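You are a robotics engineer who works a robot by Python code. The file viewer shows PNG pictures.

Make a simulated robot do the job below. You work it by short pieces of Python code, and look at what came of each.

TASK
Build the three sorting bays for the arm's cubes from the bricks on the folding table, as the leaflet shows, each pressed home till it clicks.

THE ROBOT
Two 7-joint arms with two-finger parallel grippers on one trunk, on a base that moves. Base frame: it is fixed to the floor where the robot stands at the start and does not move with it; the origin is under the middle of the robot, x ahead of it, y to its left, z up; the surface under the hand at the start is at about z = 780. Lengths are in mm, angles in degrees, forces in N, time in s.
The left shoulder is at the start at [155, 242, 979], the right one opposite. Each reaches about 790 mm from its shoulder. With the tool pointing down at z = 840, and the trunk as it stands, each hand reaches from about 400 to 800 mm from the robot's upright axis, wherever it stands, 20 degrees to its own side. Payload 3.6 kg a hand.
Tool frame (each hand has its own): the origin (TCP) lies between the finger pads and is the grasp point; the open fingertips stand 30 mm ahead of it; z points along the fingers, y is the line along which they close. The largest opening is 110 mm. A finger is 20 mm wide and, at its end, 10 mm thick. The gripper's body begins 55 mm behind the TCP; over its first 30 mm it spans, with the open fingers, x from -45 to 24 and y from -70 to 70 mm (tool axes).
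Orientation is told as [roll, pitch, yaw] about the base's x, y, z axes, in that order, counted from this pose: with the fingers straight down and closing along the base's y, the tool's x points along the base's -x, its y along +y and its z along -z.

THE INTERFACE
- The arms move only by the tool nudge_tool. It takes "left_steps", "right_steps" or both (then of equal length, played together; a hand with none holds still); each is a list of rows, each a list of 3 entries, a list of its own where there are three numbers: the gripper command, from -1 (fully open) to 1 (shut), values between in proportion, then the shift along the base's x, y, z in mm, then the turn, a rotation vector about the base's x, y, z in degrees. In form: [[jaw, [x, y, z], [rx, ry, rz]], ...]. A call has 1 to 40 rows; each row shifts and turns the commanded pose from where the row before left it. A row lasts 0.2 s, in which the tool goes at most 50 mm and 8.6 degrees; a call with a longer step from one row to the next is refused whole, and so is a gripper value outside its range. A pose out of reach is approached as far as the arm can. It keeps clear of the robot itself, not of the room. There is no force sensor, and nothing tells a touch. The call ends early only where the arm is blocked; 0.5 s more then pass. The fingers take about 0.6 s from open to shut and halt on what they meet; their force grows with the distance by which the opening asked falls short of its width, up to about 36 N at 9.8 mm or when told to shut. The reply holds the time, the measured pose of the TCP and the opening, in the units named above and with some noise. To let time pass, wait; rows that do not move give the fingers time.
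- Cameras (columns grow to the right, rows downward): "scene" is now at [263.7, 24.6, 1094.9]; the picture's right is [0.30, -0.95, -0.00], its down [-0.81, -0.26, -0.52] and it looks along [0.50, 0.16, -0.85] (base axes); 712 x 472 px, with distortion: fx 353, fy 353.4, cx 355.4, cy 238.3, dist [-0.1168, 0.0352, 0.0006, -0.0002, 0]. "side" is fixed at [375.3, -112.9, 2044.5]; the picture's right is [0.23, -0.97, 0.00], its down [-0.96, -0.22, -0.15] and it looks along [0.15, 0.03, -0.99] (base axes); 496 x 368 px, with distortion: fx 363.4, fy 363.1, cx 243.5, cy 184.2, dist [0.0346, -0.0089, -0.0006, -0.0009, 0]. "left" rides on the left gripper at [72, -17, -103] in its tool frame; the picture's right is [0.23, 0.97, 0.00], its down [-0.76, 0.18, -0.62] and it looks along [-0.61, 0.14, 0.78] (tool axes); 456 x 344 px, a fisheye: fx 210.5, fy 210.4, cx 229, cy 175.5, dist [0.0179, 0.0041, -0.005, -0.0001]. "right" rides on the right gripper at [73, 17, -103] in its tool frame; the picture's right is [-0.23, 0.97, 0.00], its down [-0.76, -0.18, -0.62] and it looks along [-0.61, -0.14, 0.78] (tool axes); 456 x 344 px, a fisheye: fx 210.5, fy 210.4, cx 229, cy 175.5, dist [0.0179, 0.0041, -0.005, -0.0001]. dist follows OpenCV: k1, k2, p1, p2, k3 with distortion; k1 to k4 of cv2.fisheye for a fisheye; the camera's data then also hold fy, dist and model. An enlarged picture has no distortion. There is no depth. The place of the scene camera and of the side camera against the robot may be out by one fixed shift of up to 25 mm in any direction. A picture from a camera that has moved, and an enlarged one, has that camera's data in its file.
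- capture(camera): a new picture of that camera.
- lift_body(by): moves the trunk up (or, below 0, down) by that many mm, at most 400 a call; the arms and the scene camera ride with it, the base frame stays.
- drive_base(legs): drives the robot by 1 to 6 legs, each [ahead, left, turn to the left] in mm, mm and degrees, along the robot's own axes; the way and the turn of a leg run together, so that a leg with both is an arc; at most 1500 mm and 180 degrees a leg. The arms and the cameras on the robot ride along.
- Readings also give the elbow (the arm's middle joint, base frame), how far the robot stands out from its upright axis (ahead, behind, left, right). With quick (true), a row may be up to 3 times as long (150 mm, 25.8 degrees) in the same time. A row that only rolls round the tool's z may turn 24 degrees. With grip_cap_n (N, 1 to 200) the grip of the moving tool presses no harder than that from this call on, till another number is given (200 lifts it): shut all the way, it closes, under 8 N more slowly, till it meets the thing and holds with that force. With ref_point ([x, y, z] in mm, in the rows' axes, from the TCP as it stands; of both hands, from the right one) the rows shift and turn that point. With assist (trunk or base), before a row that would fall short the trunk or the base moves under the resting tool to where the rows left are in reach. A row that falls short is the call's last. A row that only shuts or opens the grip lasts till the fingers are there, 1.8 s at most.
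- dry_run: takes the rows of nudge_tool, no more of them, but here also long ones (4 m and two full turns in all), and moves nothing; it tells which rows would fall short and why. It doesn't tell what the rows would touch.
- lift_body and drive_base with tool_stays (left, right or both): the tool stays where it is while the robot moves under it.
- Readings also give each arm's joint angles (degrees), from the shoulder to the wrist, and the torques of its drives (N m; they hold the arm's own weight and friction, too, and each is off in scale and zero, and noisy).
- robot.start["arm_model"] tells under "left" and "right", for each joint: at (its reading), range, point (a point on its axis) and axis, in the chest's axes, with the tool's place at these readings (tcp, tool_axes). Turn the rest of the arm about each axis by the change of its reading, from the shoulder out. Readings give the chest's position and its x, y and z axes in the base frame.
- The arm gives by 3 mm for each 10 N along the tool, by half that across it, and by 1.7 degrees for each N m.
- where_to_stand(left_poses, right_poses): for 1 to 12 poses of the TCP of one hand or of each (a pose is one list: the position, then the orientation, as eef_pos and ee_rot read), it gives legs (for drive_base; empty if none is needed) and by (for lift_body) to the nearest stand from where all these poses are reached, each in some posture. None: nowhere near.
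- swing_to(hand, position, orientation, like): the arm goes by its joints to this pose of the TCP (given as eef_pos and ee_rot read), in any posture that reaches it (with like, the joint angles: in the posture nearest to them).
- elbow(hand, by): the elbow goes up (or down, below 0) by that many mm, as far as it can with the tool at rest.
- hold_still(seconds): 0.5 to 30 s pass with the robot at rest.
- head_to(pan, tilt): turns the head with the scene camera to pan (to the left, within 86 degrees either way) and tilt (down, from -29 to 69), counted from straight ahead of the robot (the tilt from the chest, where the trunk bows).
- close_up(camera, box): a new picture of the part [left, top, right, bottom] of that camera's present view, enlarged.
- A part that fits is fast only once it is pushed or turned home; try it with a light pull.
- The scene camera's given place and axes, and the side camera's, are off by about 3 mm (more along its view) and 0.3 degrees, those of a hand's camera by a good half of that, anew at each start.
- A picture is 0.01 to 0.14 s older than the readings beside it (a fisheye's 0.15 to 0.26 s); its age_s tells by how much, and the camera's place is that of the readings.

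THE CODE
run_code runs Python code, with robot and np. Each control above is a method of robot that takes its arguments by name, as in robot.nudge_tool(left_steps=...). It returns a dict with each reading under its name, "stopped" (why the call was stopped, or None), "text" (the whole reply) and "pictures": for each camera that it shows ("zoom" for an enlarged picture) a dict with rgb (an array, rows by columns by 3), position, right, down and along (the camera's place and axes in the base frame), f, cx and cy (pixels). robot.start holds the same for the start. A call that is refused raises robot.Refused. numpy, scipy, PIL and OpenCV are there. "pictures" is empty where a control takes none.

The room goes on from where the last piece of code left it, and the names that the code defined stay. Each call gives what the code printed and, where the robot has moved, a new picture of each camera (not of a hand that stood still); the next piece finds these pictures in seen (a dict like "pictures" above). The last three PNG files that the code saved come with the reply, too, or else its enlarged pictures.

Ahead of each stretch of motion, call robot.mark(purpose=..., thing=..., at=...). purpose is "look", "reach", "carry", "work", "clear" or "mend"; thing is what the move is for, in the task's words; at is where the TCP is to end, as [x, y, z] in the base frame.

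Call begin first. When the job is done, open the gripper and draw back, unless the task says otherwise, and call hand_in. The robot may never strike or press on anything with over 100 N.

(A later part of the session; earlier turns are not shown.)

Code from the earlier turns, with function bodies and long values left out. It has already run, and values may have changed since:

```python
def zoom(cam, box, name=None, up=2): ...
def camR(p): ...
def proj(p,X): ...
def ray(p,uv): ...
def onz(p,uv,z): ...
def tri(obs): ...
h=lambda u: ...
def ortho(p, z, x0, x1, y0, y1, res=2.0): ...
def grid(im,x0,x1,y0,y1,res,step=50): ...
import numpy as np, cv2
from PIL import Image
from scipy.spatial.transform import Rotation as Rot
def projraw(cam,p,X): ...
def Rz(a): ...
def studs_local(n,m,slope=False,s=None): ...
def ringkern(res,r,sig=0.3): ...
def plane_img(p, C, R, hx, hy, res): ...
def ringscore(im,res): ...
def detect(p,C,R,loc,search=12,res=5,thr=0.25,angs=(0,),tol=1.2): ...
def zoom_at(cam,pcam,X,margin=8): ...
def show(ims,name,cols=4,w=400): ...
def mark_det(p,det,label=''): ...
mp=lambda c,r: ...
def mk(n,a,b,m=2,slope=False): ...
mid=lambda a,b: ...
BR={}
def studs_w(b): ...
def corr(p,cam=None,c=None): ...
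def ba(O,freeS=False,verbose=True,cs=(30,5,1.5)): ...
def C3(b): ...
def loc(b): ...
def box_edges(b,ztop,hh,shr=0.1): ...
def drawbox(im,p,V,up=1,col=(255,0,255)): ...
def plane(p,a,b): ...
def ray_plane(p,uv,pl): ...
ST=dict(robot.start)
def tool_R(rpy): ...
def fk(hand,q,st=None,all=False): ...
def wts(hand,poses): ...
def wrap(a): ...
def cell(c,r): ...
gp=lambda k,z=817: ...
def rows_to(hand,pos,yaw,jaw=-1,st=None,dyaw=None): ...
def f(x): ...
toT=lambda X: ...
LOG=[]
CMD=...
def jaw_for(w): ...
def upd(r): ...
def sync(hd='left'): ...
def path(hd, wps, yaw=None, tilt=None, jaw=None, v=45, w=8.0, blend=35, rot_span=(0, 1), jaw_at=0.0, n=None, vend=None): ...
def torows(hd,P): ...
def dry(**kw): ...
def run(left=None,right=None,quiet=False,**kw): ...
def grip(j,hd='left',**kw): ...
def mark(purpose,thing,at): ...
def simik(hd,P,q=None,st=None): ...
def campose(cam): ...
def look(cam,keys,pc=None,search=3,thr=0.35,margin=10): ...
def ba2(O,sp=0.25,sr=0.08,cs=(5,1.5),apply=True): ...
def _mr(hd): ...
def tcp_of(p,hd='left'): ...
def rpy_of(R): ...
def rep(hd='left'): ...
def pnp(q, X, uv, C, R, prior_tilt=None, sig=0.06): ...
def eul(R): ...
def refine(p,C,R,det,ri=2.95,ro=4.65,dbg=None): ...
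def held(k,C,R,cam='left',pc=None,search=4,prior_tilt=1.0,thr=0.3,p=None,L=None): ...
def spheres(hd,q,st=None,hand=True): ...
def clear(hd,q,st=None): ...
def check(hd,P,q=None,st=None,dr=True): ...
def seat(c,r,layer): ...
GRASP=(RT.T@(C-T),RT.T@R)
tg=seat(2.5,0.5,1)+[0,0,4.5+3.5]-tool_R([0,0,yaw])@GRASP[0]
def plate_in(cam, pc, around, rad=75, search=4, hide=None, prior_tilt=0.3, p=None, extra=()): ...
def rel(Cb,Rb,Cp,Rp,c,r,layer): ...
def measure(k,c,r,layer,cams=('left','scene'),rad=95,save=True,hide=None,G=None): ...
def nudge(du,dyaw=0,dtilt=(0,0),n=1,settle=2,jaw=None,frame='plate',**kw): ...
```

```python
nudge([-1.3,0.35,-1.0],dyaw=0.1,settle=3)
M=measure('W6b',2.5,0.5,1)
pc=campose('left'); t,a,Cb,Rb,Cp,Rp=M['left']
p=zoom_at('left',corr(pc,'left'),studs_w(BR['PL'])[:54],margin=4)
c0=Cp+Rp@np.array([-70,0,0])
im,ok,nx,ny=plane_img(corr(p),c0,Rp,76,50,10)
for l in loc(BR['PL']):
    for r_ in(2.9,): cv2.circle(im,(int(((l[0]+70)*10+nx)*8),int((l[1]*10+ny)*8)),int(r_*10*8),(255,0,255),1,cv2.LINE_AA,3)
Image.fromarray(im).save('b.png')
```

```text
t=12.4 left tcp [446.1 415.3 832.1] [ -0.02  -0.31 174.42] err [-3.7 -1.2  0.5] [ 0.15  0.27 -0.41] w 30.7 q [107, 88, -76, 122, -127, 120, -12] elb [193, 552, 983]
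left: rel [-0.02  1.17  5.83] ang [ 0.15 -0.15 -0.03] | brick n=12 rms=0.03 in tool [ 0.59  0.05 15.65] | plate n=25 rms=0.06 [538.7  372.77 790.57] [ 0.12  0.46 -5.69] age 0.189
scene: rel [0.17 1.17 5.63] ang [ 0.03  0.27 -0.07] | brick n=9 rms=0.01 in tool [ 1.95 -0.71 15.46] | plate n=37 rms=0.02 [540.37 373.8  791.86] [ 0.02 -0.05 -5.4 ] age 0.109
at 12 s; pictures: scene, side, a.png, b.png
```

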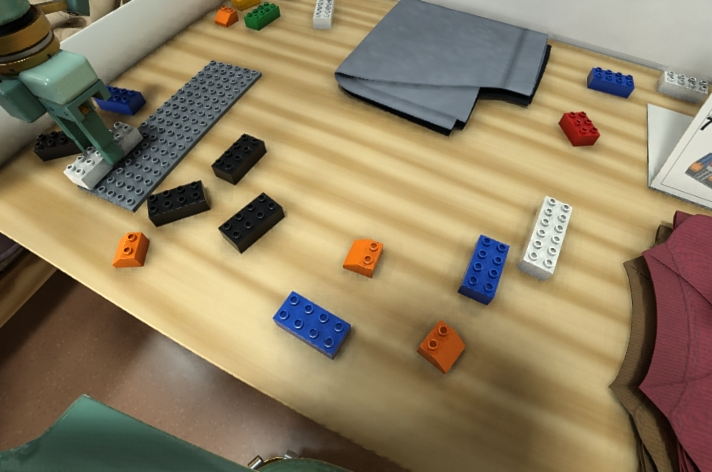

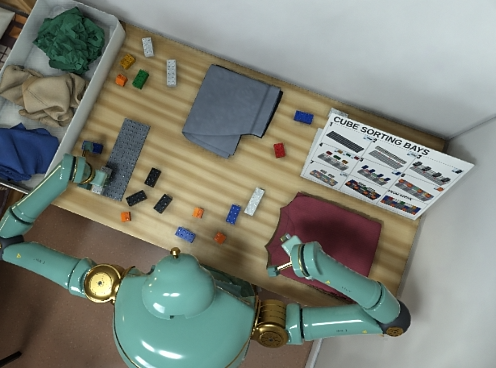

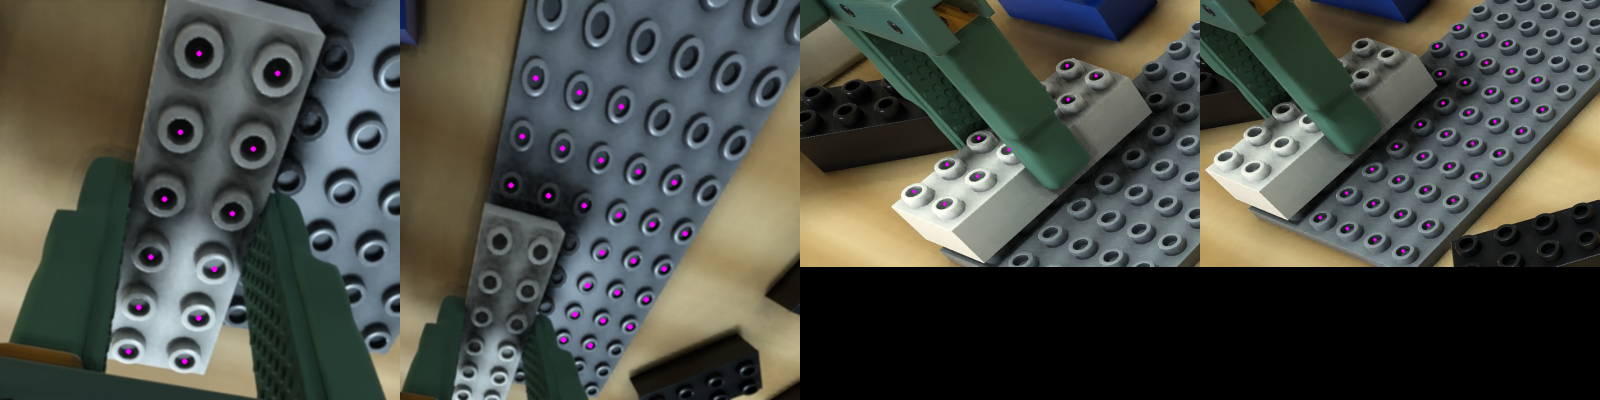

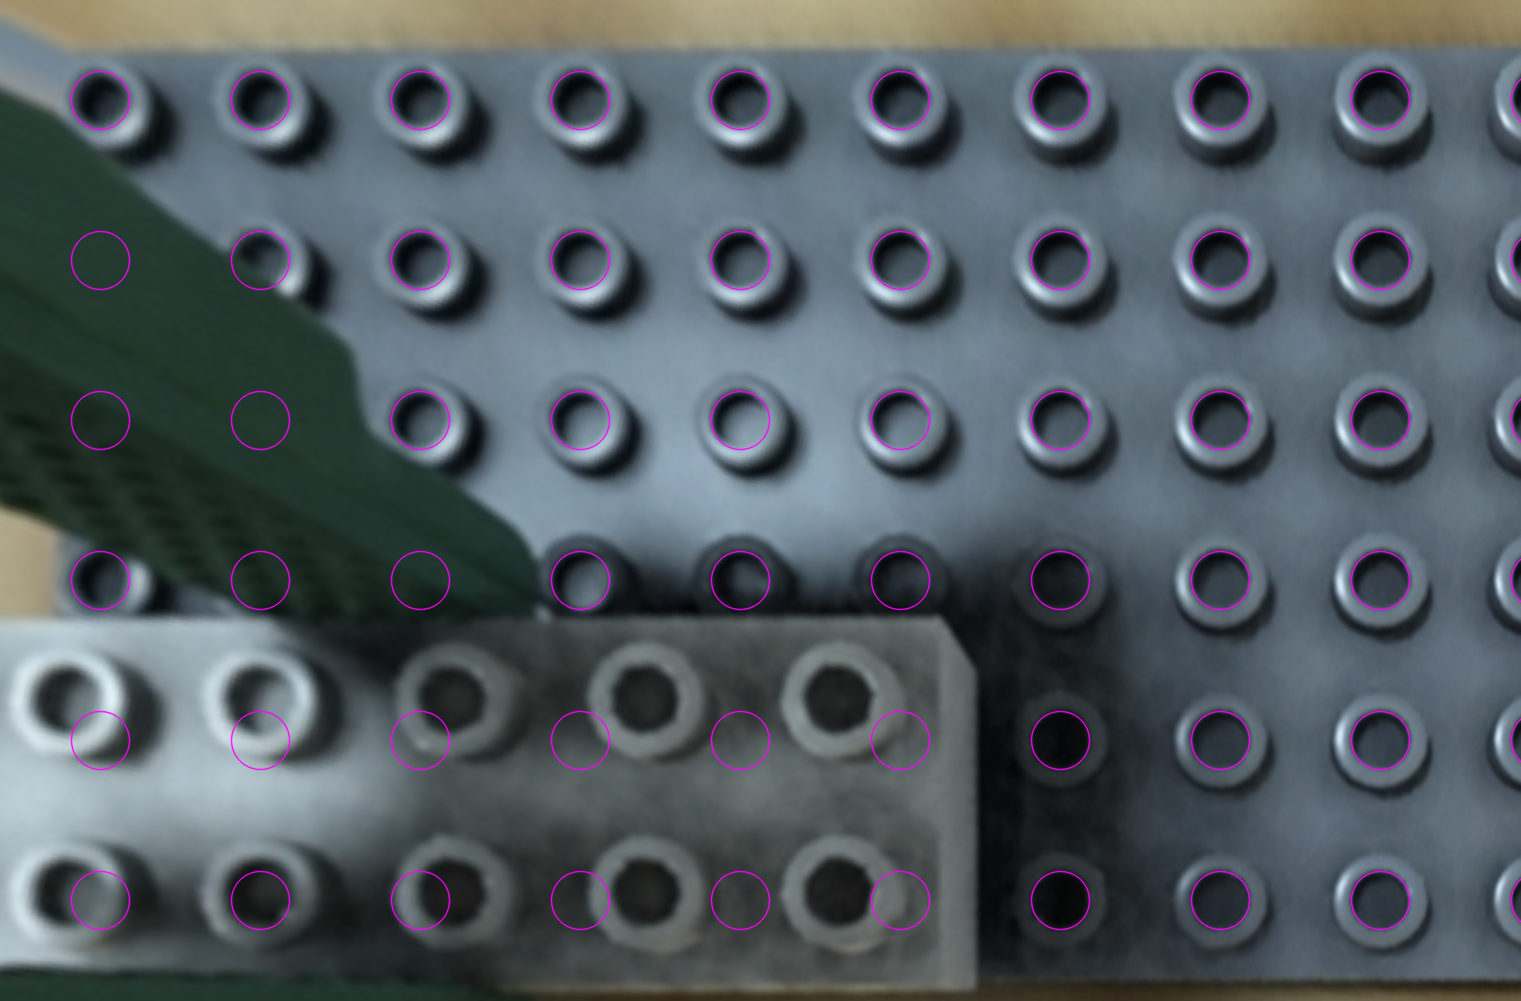

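```python
def seq(steps,settle=2,**kw):
    c=CMD['left']; Rp=Rz(BR['PL']['yaw']); p=c['pos'].copy(); P=[]
    for s in steps:
        p=p+Rp@np.array(s[:3],float); P.append((p,c['R'],c['jaw'] if len(s)<4 else s[3],c['yaw']))
    return run(left=P+[P[-1]]*settle,**kw)
mark('work','white 2x6 brick',CMD['left']['pos']+[0,-1,-6])
seq([(0,-1.0,-0.5),(0,0,-2.5),(0,0,-3)])
print(ST['left_joint torques'])
M=measure('W6b',2.5,0.5,1)
```

```text
t=13.5 left tcp [446.1 416.1 829.8] [ -0.01  -0.12 174.51] err [-3.6  0.7  4.2] [ 0.11  0.09 -0.31] w 30.7 q [107, 88, -76, 122, -126, 120, -12] elb [195, 552, 984]
[5.37, -0.03, 4.27, -0.31, -0.04, 0.16, -0.02]
left: rel [0.08 0.78 4.57] ang [ 0.15 -0.33  0.01] | brick n=12 rms=0.03 in tool [ 0.58  0.05 15.65] | plate n=25 rms=0.08 [538.69 374.04 789.53] [ 0.09  0.45 -5.64] age 0.188
scene: rel [0.27 0.96 4.14] ang [-0.02  0.01 -0.07] | brick n=9 rms=0.01 in tool [ 2.36  0.42 14.75] | plate n=37 rms=0.02 [540.59 373.67 791.73] [ 0.02 -0.05 -5.41] age 0.108
at 14 s; pictures: scene, side, a.png
```

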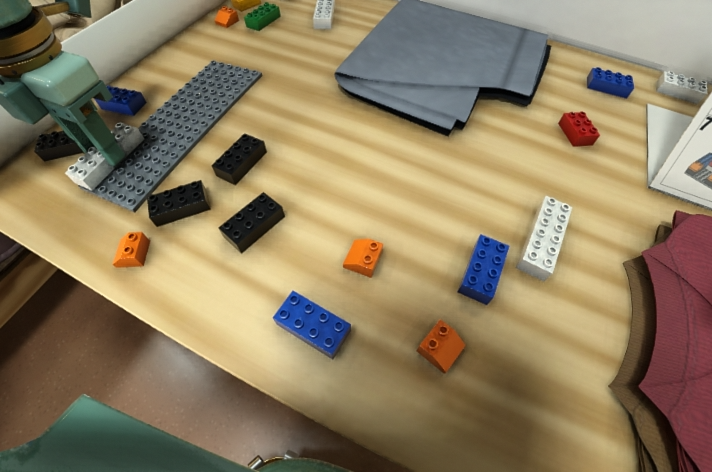

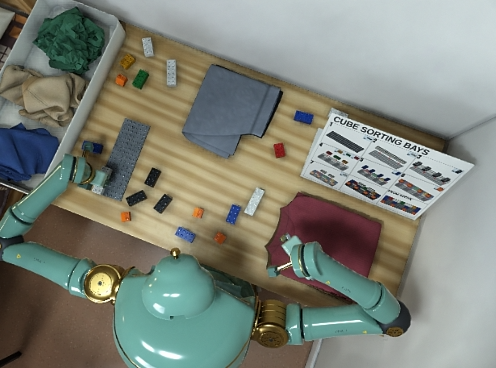

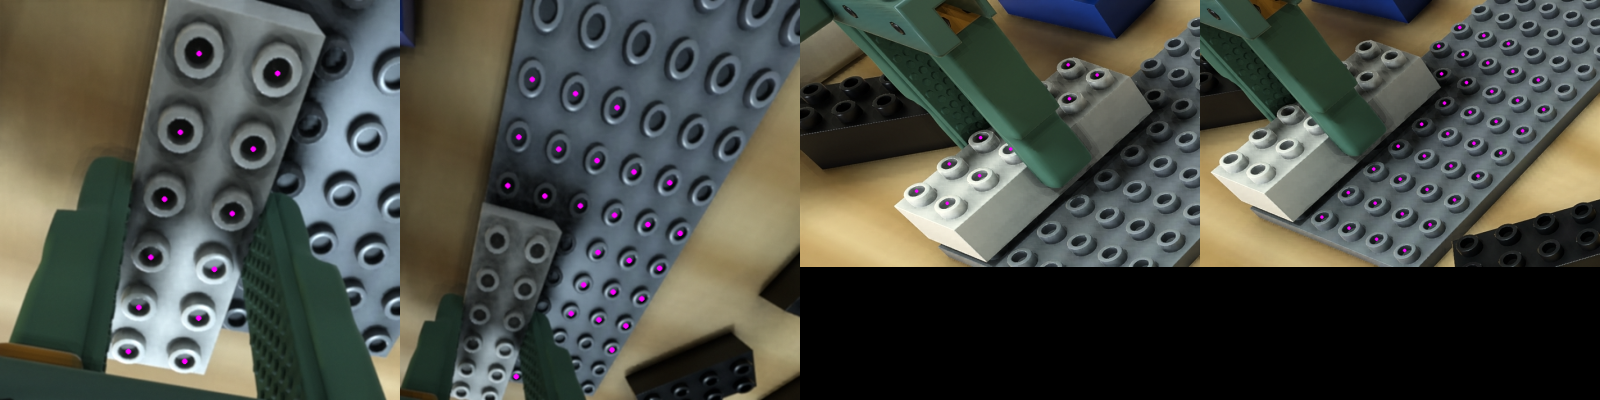

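```python
mark('work','white 2x6 brick',CMD['left']['pos']+[0,-1,-5])
seq([(0,-0.8,-1.5),(0,0,-3.5)])
print(ST['left_joint torques'])
M=measure('W6b',2.5,0.5,1)
```

```text
t=14.4 left tcp [446.3 414.  829.6] [  0.2   -0.03 174.53] err [-3.3 -0.6  9. ] [-0.1   0.01 -0.3 ] w 30.7 q [106, 88, -76, 122, -126, 119, -12] elb [195, 552, 984]
[1.62, -1.31, 1.01, 0.26, 0.0, 0.0, -0.09]
left: rel [0.14 0.82 4.46] ang [-0.04 -0.29  0.  ] | brick n=12 rms=0.03 in tool [ 0.57  0.05 15.68] | plate n=25 rms=0.09 [538.93 371.88 789.63] [ 0.06  0.35 -5.62] age 0.186
scene: rel [0.34 1.04 4.12] ang [-0.19 -0.   -0.08] | brick n=8 rms=0.01 in tool [ 2.12 -1.61 14.62] | plate n=37 rms=0.03 [540.74 373.51 791.73] [ 0.   -0.05 -5.4 ] age 0.106
at 14 s; pictures: scene, side, a.png
```

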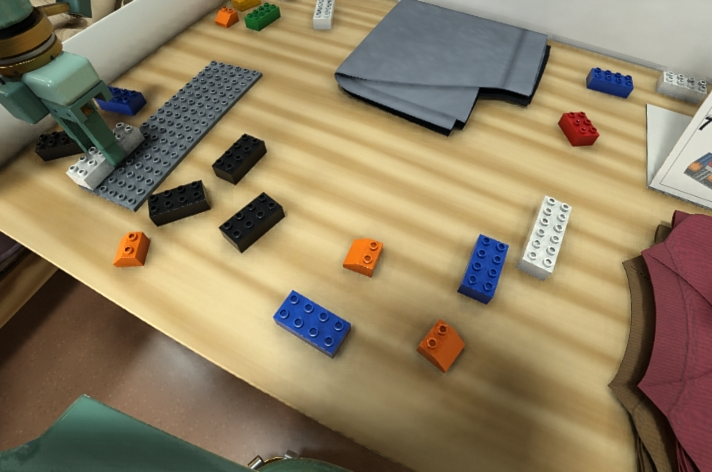

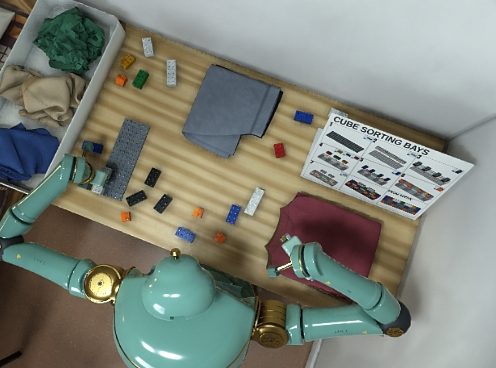

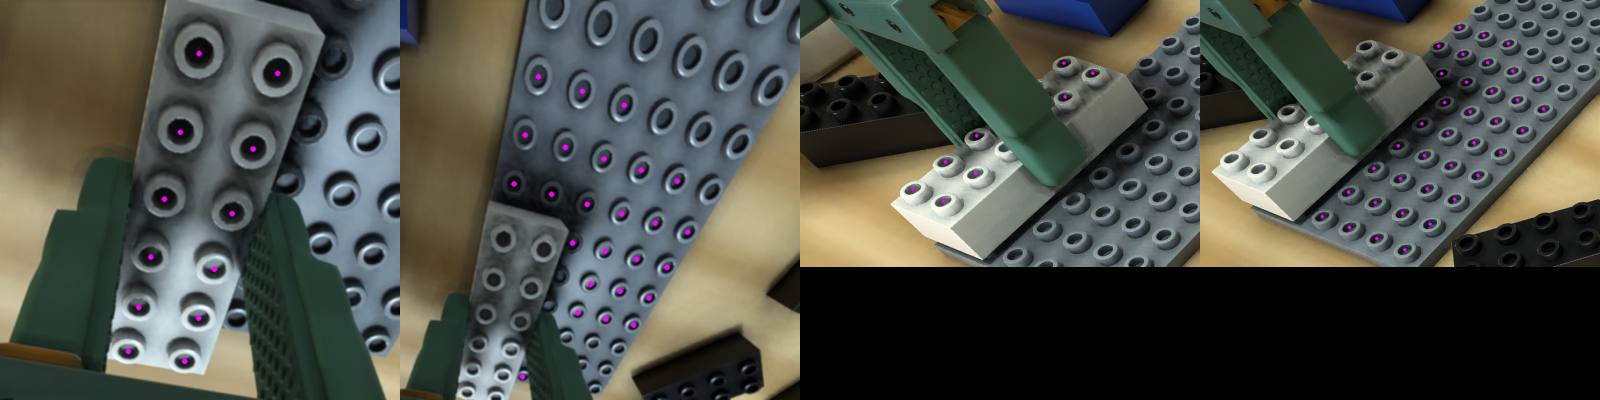

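```python
mark('work','white 2x6 brick',CMD['left']['pos']+[0,0,-6])
seq([(0,-0.5,-3),(0,0,-3)])
print(ST['left_joint torques'])
M=measure('W6b',2.5,0.5,1)
```

```text
t=15.3 left tcp [446.8 414.4 830.5] [ -0.23   0.03 174.54] err [-2.8  0.2 15.9] [ 0.32 -0.08 -0.29] w 30.7 q [106, 88, -76, 122, -127, 119, -12] elb [196, 551, 984]
[-2.75, -2.32, -3.3, 2.3, 1.22, 0.05, 0.04]
left: rel [0.07 0.93 4.23] ang [-0.38 -0.46  0.  ] | brick n=12 rms=0.03 in tool [ 0.59 -0.08 15.48] | plate n=26 rms=0.08 [539.43 372.35 790.6 ] [ 0.15  0.54 -5.64] age 0.185
scene: rel [0.35 1.11 4.07] ang [-0.35 -0.02 -0.07] | brick n=9 rms=0.01 in tool [ 1.67 -1.15 15.56] | plate n=37 rms=0.02 [540.73 373.47 791.76] [-0.   -0.05 -5.39] age 0.105
at 15 s; pictures: scene, side, a.png
```

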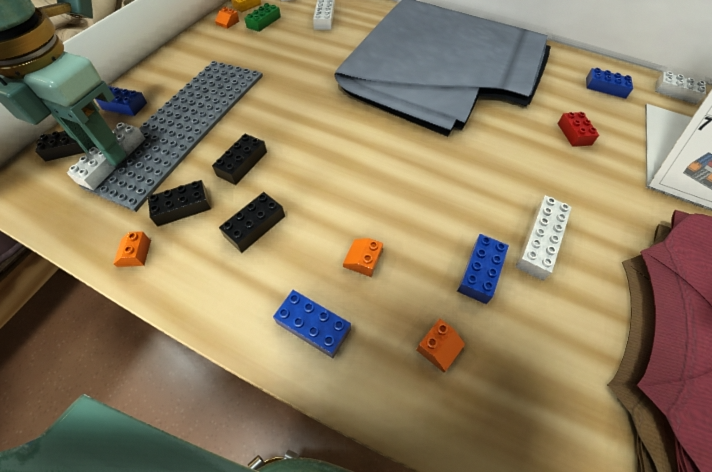

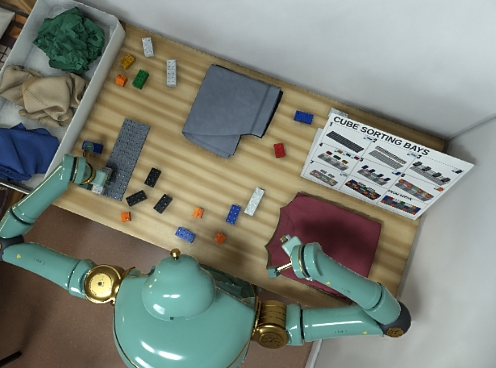

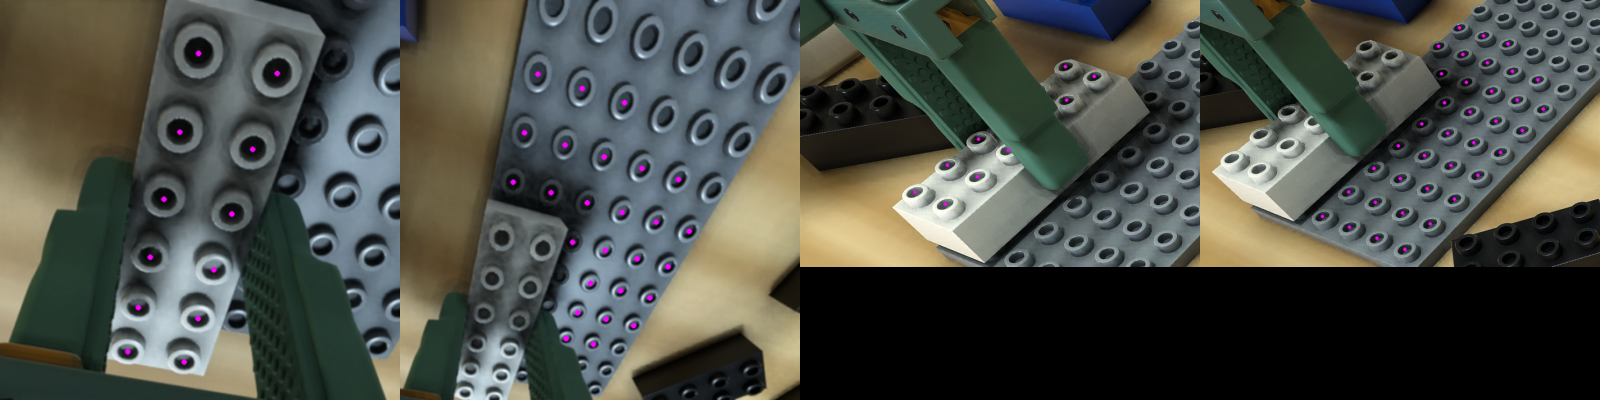

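```python
mark('work','white 2x6 brick',CMD['left']['pos']+[0,0,14])
seq([(0,0.6,6),(-0.2,0,5),(0,0,2),(0,0,1)])
print(ST['left_joint torques'])
M=measure('W6b',2.5,0.5,1)
```

```text
t=16.6 left tcp [447.8 415.3 829.2] [  0.03   0.   174.5 ] err [-1.6  0.5  0.6] [ 0.06 -0.03 -0.32] w 30.7 q [106, 88, -76, 122, -127, 120, -12] elb [196, 551, 984]
[6.42, 0.27, 5.97, -0.52, -0.01, -0.04, 0.02]
left: rel [0.38 1.06 4.53] ang [-0.54 -0.19 -0.09] | brick n=12 rms=0.03 in tool [ 0.59 -0.05 15.47] | plate n=24 rms=0.09 [540.25 373.08 789.5 ] [ 0.03  0.3  -5.57] age 0.183
scene: rel [0.58 1.22 4.17] ang [-0.69  0.13 -0.19] | brick n=10 rms=0.03 in tool [ 1.23 -0.25 14.08] | plate n=37 rms=0.03 [540.97 373.38 791.81] [ 0.02 -0.04 -5.38] age 0.103
at 17 s; pictures: scene, side, a.png
```

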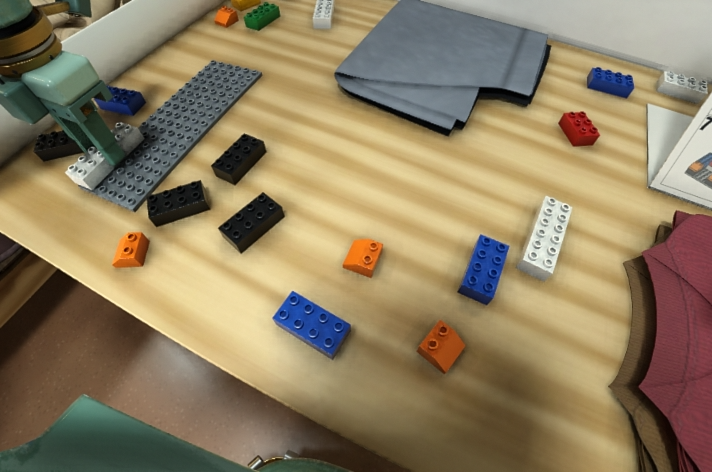

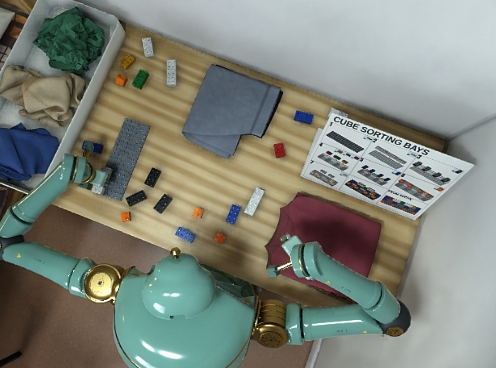

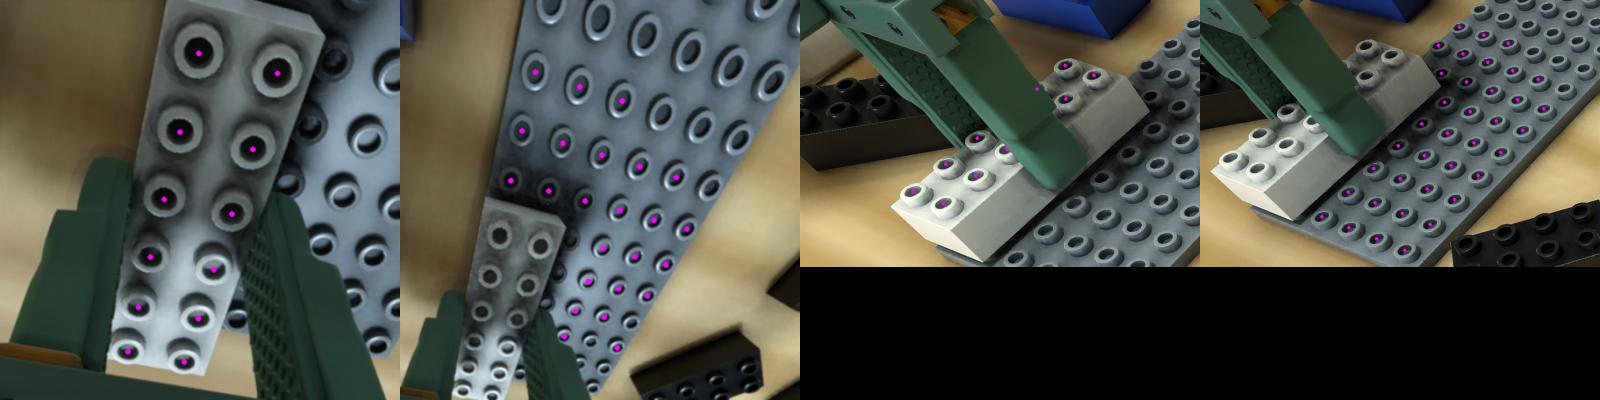

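```python
mark('work','white 2x6 brick',CMD['left']['pos']+[-0.5,-1.5,0])
seq([(-0.2,-0.5,-0.2),(-0.2,-0.5,-0.2),(-0.1,-0.5,-0.1)])
print(ST['left_joint torques'],ST['left_joint angles'])
M=measure('W6b',2.5,0.5,1)
```

```text
t=18.2 left tcp [448.2 413.9 830.4] [ -0.15  -0.22 174.5 ] err [-0.6  0.6  2.3] [ 0.26  0.17 -0.32] w 30.7 q [106, 88, -76, 122, -127, 120, -12] elb [196, 551, 983]
[6.15, 0.03, 5.79, -0.55, -0.08, -0.25, 0.01] [106.1, 87.6, -75.9, 122.1, -126.8, 119.8, -11.6]
left: rel [-0.03  0.12  3.85] ang [-0.52 -0.05  0.08] | brick n=12 rms=0.03 in tool [ 0.6  -0.05 15.46] | plate n=29 rms=0.09 [541.   372.53 791.2 ] [ 0.23  0.35 -5.73] age 0.181
scene: rel [ 0.02 -0.01  3.73] ang [-0.55  0.32  0.06] | brick n=9 rms=0.02 in tool [ 0.73  0.06 15.56] | plate n=38 rms=0.03 [541.41 372.81 792.03] [ 0.02 -0.06 -5.5 ] age 0.101
at 18 s; pictures: scene, side, a.png
```

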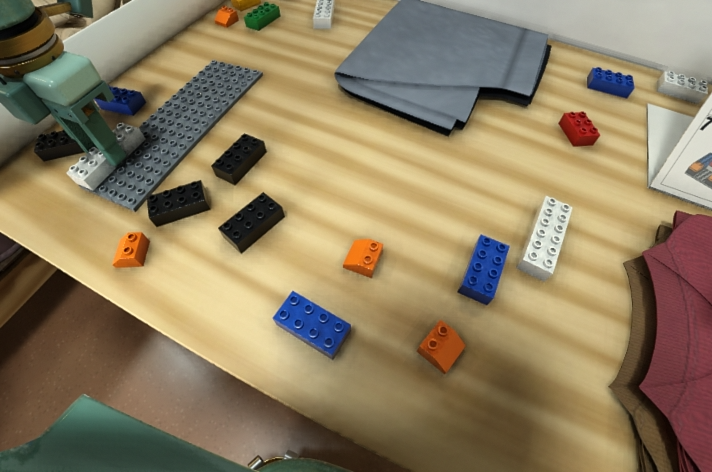

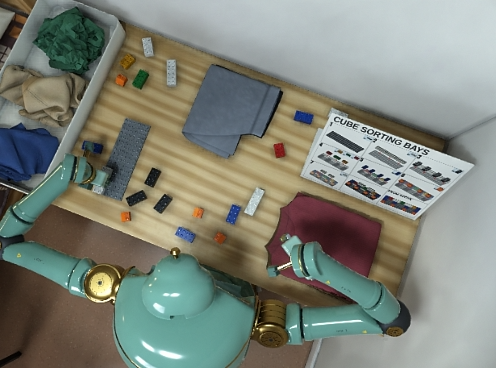

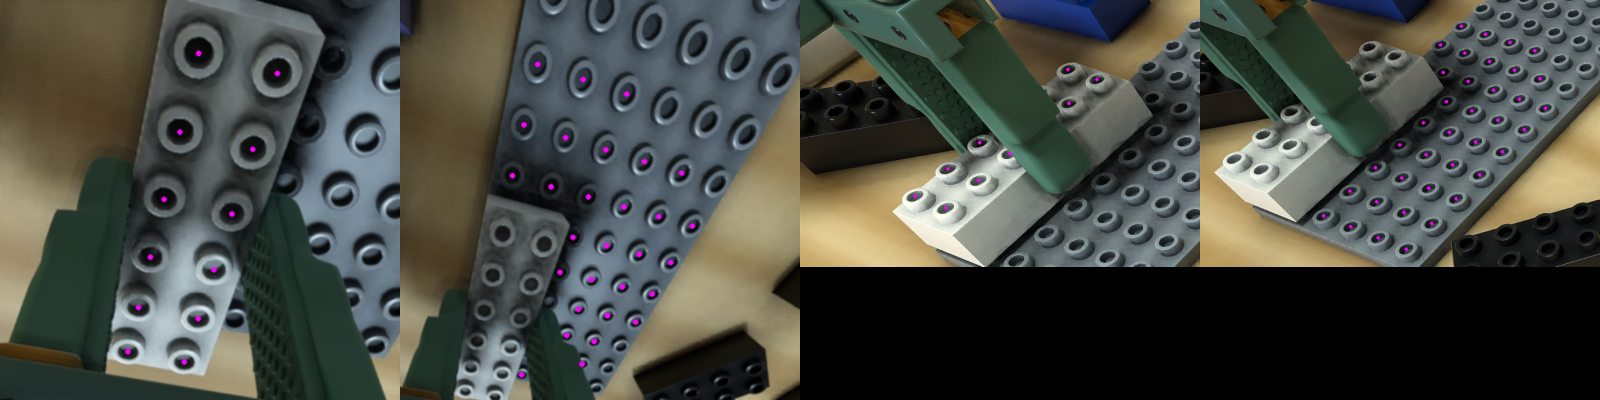

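```python
mark('work','white 2x6 brick',CMD['left']['pos']+[0,0,-8])
seq([(0,0,-4),(0,0,-4)])
print(ST['left_joint torques'])
M=measure('W6b',2.5,0.5,1)
```

```text
t=19.1 left tcp [448.6 413.  827.4] [ -0.23   0.04 174.46] err [-0.2 -0.4  7.3] [ 0.32 -0.09 -0.36] w 30.7 q [106, 88, -76, 122, -127, 119, -11] elb [196, 553, 982]
[1.28, 0.49, 0.45, -0.07, -0.1, -0.14, -0.06]
left: rel [-0.18 -0.02  3.24] ang [-0.34 -0.35  0.1 ] | brick n=12 rms=0.03 in tool [ 0.59 -0.05 15.45] | plate n=29 rms=0.07 [541.54 371.61 788.74] [ 0.18  0.39 -5.79] age 0.18
scene: rel [0.08 0.39 2.85] ang [-0.37 -0.14 -0.08] | brick n=9 rms=0.02 in tool [ 0.65 -1.29 13.7 ] | plate n=38 rms=0.03 [541.79 372.84 791.71] [ 0.   -0.04 -5.5 ] age 0.1
at 19 s; pictures: scene, side, a.png
```

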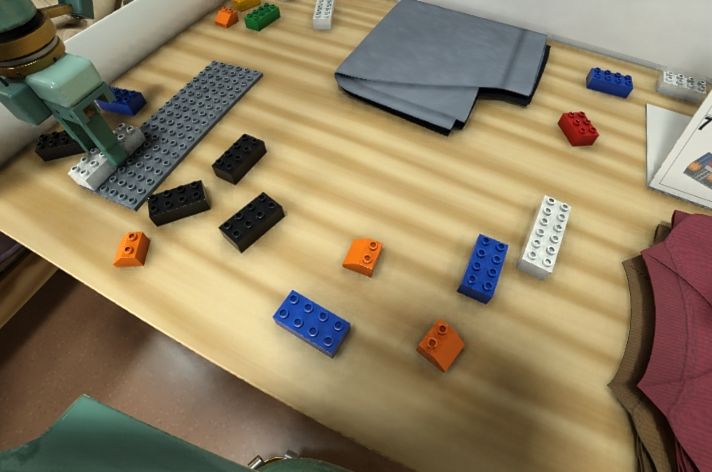

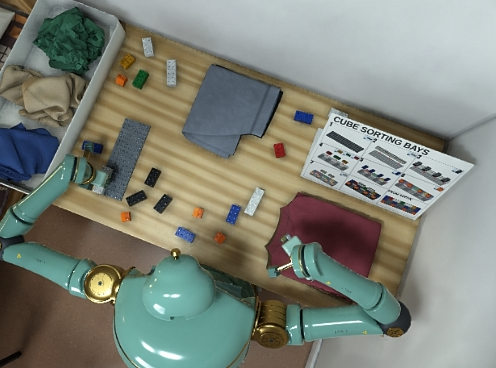

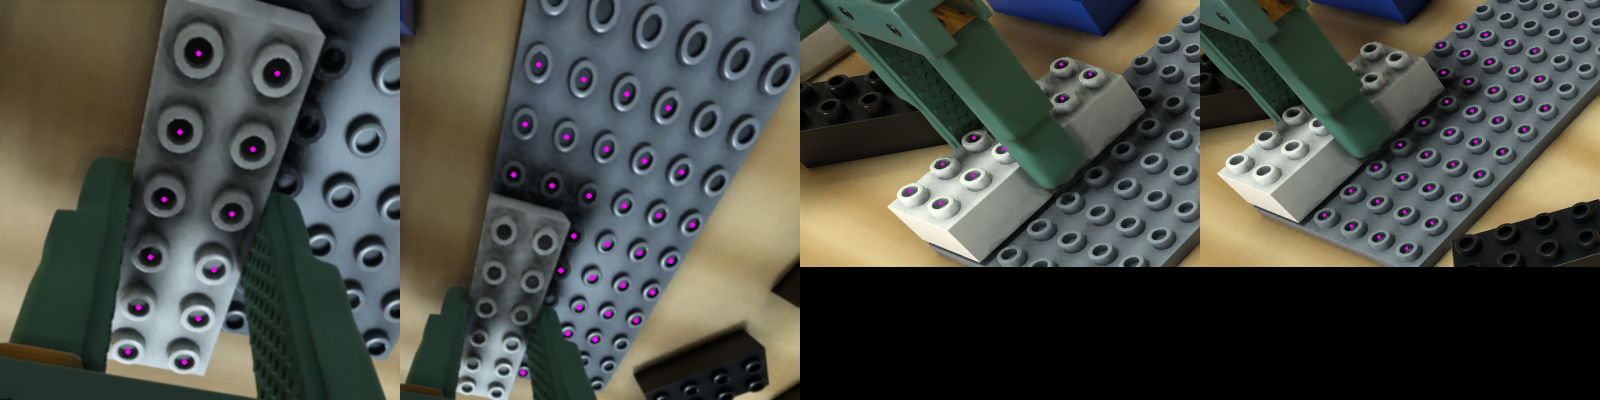

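```python
mark('work','white 2x6 brick',CMD['left']['pos']+[0,0,-7])
seq([(0,0,-3.5),(0,0,-3.5)])
print(ST['left_joint torques'])
M=measure('W6b',2.5,0.5,1)
```

```text
t=20.0 left tcp [447.8 412.8 826.1] [ -0.36   0.28 174.59] err [-1.  -0.5 13. ] [ 0.43 -0.35 -0.23] w 30.7 q [105, 88, -76, 122, -127, 118, -11] elb [196, 552, 984]
[-2.1, 0.36, -2.41, 0.78, 0.47, 0.01, 0.02]
left: rel [-0.07 -0.03  0.3 ] ang [-0.15 -0.28  0.08] | brick n=12 rms=0.03 in tool [ 0.64 -0.04 15.37] | plate n=27 rms=0.07 [540.92 371.75 790.74] [ 0.23  0.24 -5.61] age 0.178
scene: rel [-0.09 -0.17  0.15] ang [-0.19  0.04  0.09] | brick n=9 rms=0.01 in tool [ 1.17 -1.08 15.16] | plate n=38 rms=0.04 [541.76 372.95 791.74] [ 0.   -0.06 -5.51] age 0.098
at 20 s; pictures: scene, left, side, a.png
```

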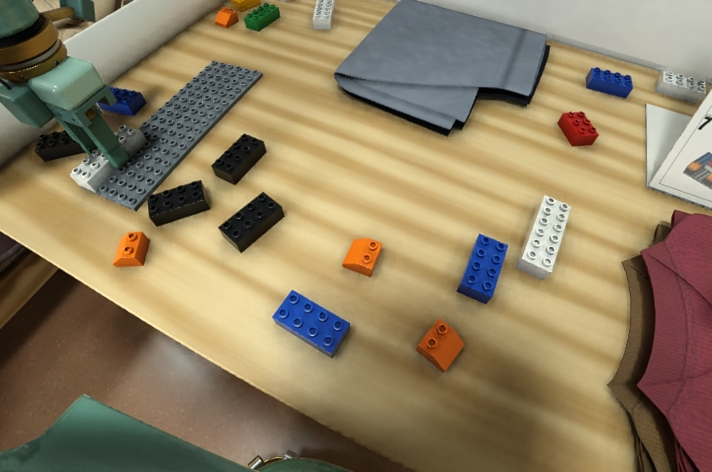

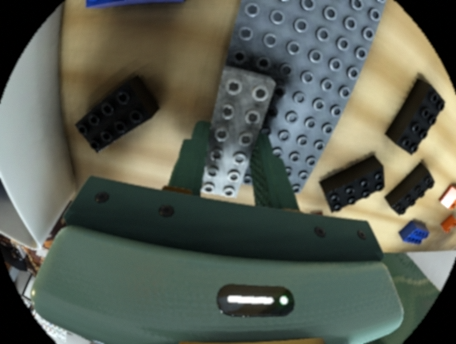

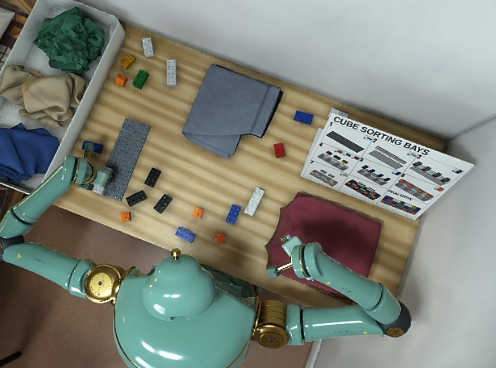

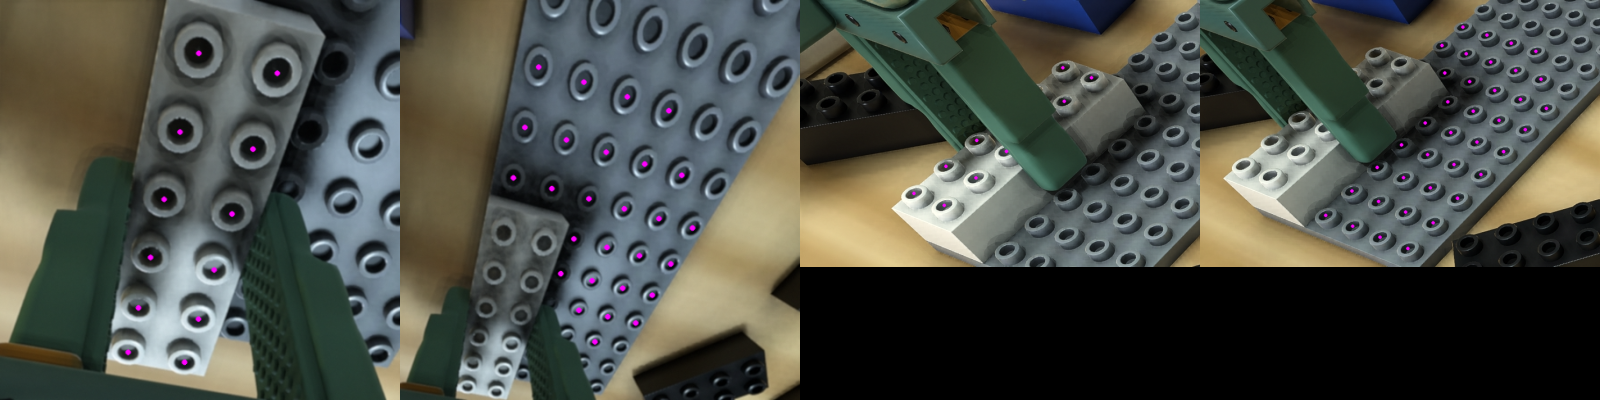

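```python
mark('work','white 2x6 brick',CMD['left']['pos']+[0,0,15])
seq([(0,0,-2.5),(0,0,0),(0,0,8),(0,0,6),(0,0,3.5)])
print(ST['left_joint torques'])
M=measure('W6b',2.5,0.5,1)
p=zoom('scene',[60,110,178,190],'b.png')
```

```text
t=21.5 left tcp [447.2 412.8 828.9] [ -0.11  -0.23 174.54] err [-1.6 -0.5  0.8] [ 0.22  0.18 -0.29] w 30.7 q [105, 88, -75, 122, -127, 120, -11] elb [196, 552, 984]
[7.19, 1.15, 6.64, -0.53, 0.07, 0.1, -0.04]
left: rel [-0.11 -0.07  0.43] ang [-0.1  -0.28  0.1 ] | brick n=12 rms=0.03 in tool [ 0.63 -0.04 15.4 ] | plate n=25 rms=0.09 [539.99 371.49 792.62] [-0.14  0.77 -5.69] age 0.176
scene: rel [-0.04  0.04  0.02] ang [-0.16  0.01  0.06] | brick n=9 rms=0.02 in tool [ 1.53 -1.6  15.94] | plate n=37 rms=0.03 [541.22 373.11 793.14] [-0.21  0.4  -5.51] age 0.096
at 22 s; pictures: scene, side, a.png, b.png
```

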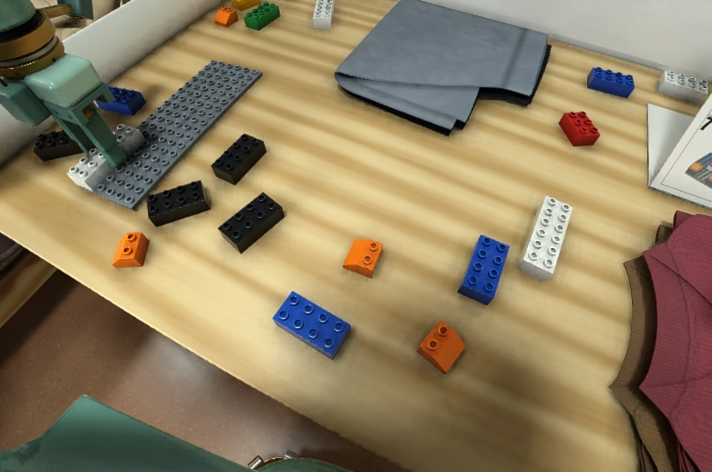

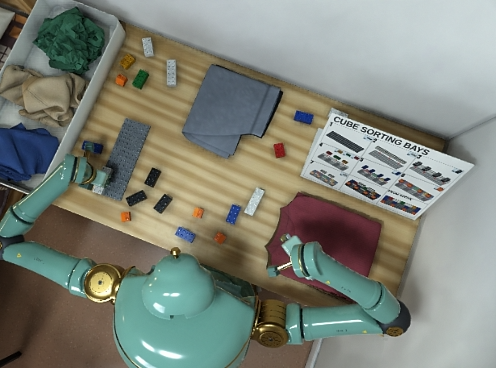

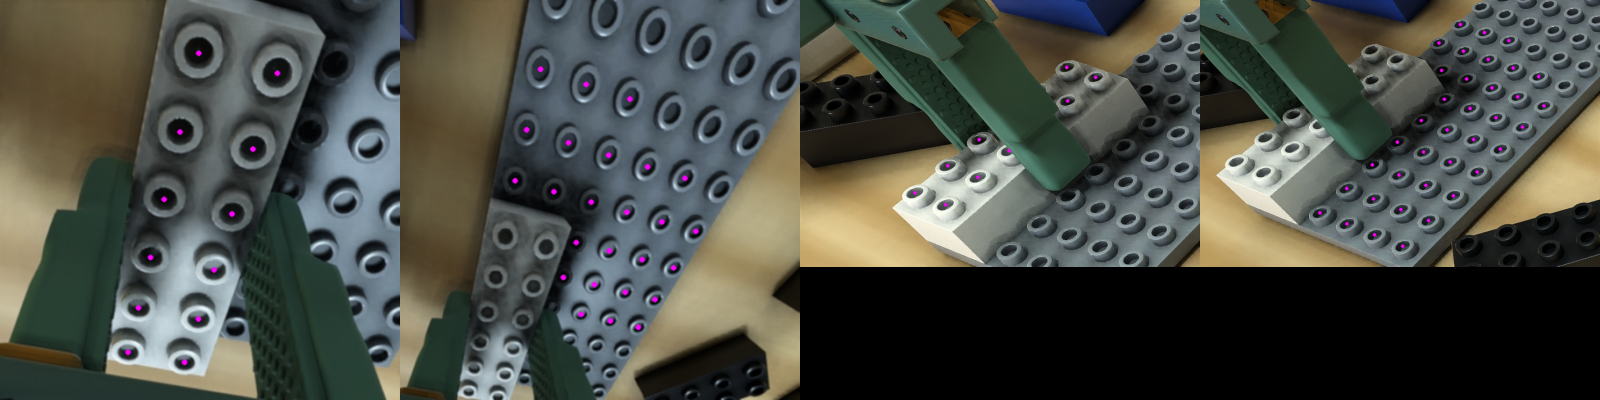

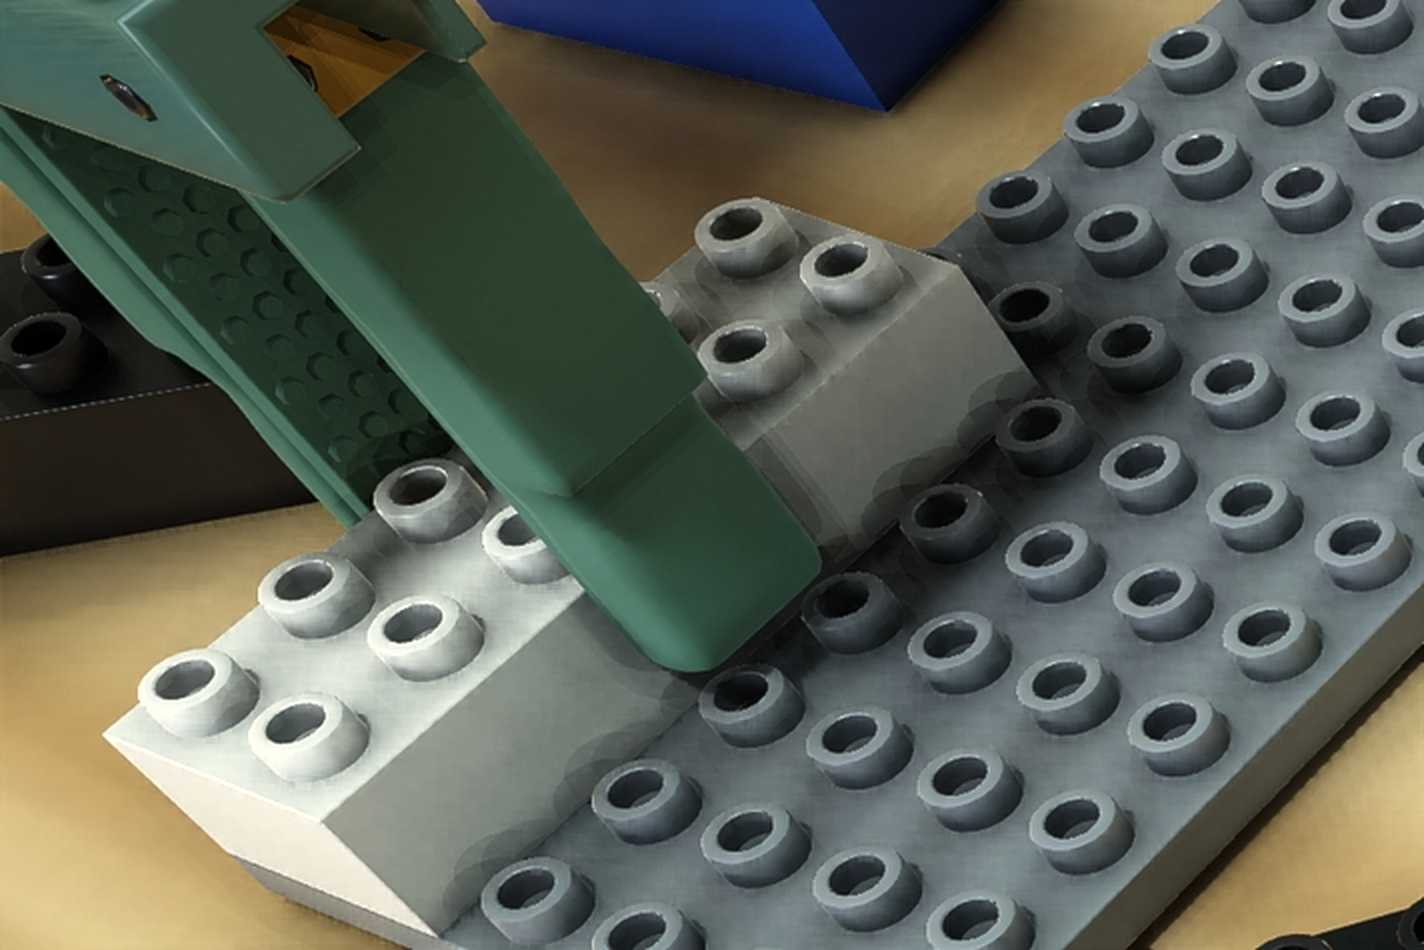

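```python
lib7=r'''
import copy
ZIN=14.8
def resync(hd='left'):
    c=CMD[hd]; c['pos']=ST[hd+'_T'].copy(); R=ST[hd+'_R']
    c['R']=R; c['yaw']=c['yaw']+wrap(rpy_of(R)[2]-c['yaw'])
def near_yaw(base,want,step=180): return base+step*round((want-base)/step)
def plan_pick(k,want,step=180,off=(0,0),open_w=52,zc=880,via=(),up=None,tilt=(0,0,0),span=(0.12,0.85),cross=False,zin=None):
    b=BR[k]; c=CMD['left']; yaw=near_yaw(b['yaw']+(90 if cross else 0),want,step)
    R=Rot.from_rotvec(np.radians(tilt)).as_matrix()@tool_R([0,0,yaw])
    g=C3(b)+Rz(b['yaw'])@np.array([off[0],off[1],0])-R[:,2]*(zin or ZIN)
    up=max(zc,c['pos'][2]+35) if up is None else up
    wps=([[*c['pos'][:2],up]] if up else [])+list(via)+[[g[0],g[1],zc],g]
    P=path('left',wps,yaw=yaw,tilt=tilt,jaw=jaw_for(open_w),rot_span=span,blend=30,jaw_at=0.15)
    return P+[P[-1]]*2,g
def release(down=2.3,w=46):
    c=CMD['left']; p=c['pos']-[0,0,down]
    return [(p,c['R'],c['jaw'],c['yaw']),(p,c['R'],jaw_for(w),c['yaw'])]
def after(P,fn,*a,**kw):
    old=copy.deepcopy(CMD['left']); q,Q,j,y=P[-1]; CMD['left'].update(pos=q,R=Q,jaw=j,yaw=y)
    try: return fn(*a,**kw)
    finally: CMD['left'].update(old)
def at_grasp(k,prior_tilt=0.3):
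    global GRASP
    b=BR[k]; pc=campose('left'); T,RT=tcp_of(pc)
    C,R,p,d,rms,sd=held(k,C3(b),Rz(b['yaw']),pc=pc,search=6,prior_tilt=prior_tilt)
    GRASP=(RT.T@(C-T),RT.T@R)
    print(k,'in tool',GRASP[0].round(2),'yaw diff',round((eul(R)[2]-rpy_of(RT)[2]+45)%90-45,2),'n',len(d),'rms',round(rms,3),'vs map',(C-C3(b)).round(1))
    return mark_det(p,d)
'''
exec(lib7)
DONE=[('W6b',2.5,0.5,1)]
BR['PL'].update(x=541.3,y=373.1,yaw=-5.51)
resync()
Pr=release()
Pp,g=after(Pr,plan_pick,'W6c',170)
check('left',Pr+Pp); print(g)
```

```text
20 rows; end q [107, -9, -79, 80, -142, 126, 30] maxerr 0.2 elb [458, 167, 958] clear {'clothes': 63, 'shirt': 76} every row is in reach
[ 499.66399409 -114.49707042  819.43006185]
at 22 s; pictures: scene, side
```

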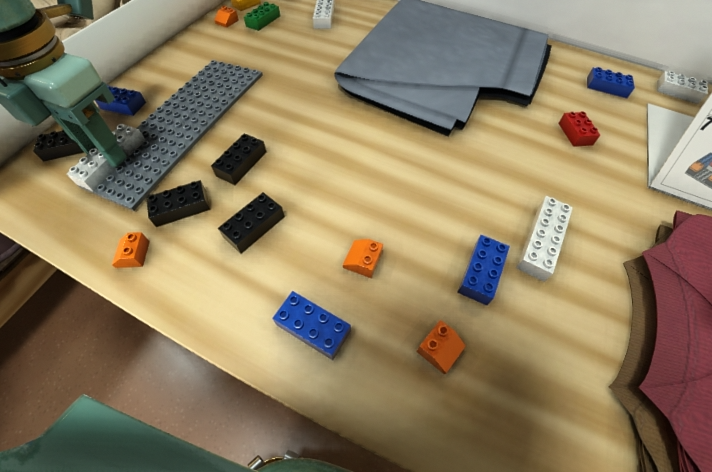

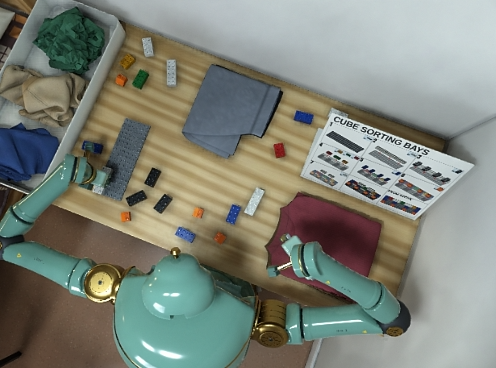

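```python
mark('clear','white 2x6 brick',Pr[-1][0]); run(left=Pr,quiet=True)
mark('reach','white 2x6 brick',g); run(left=Pp)
Image.fromarray(at_grasp('W6c')).save('a.png')
def plate_update(cams=('side','scene')):
    out=[]
    for cam in cams:
        try:
            Cp,Rp,p,d,rms,sd=plate_in(cam,campose(cam),C3(BR['PL']),rad=200,search=6,prior_tilt=0.05)
            Cp2=onz(corr(p),proj(corr(p),Cp),BR['PL']['z'])
            print(cam,'plate',Cp.round(2),Cp2.round(2),eul(Rp).round(2),len(d),round(rms,2))
            if len(d)>=15 and rms<0.25: out.append((Cp2,eul(Rp)[2]))
        except Exception as e: print(cam,'failed',repr(e))
    if out: BR['PL'].update(x=out[0][0][0],y=out[0][0][1],yaw=out[0][1])
plate_update()
```

```text
t=26.1 left tcp [ 500.1 -114.3  818.7] [  0.17  -0.07 167.15] err [ 0.4  0.2 -0.7] [-0.15  0.11  0.06] w 52.4 q [108, -8, -80, 80, -139, 124, 31] elb [459, 169, 962]
W6c in tool [-1.58  1.3  16.55] yaw diff -0.23 n 12 rms 0.025 vs map [-1.5 -0.8 -2.4]
side plate [541.68 373.58 791.46] [541.65 373.49 791.68] [-0.07 -0.1  -5.4 ] 96 0.08
scene failed IndexError('index 0 is out of bounds for axis 0 with size 0')
at 26 s; pictures: scene, left, side, a.png
```

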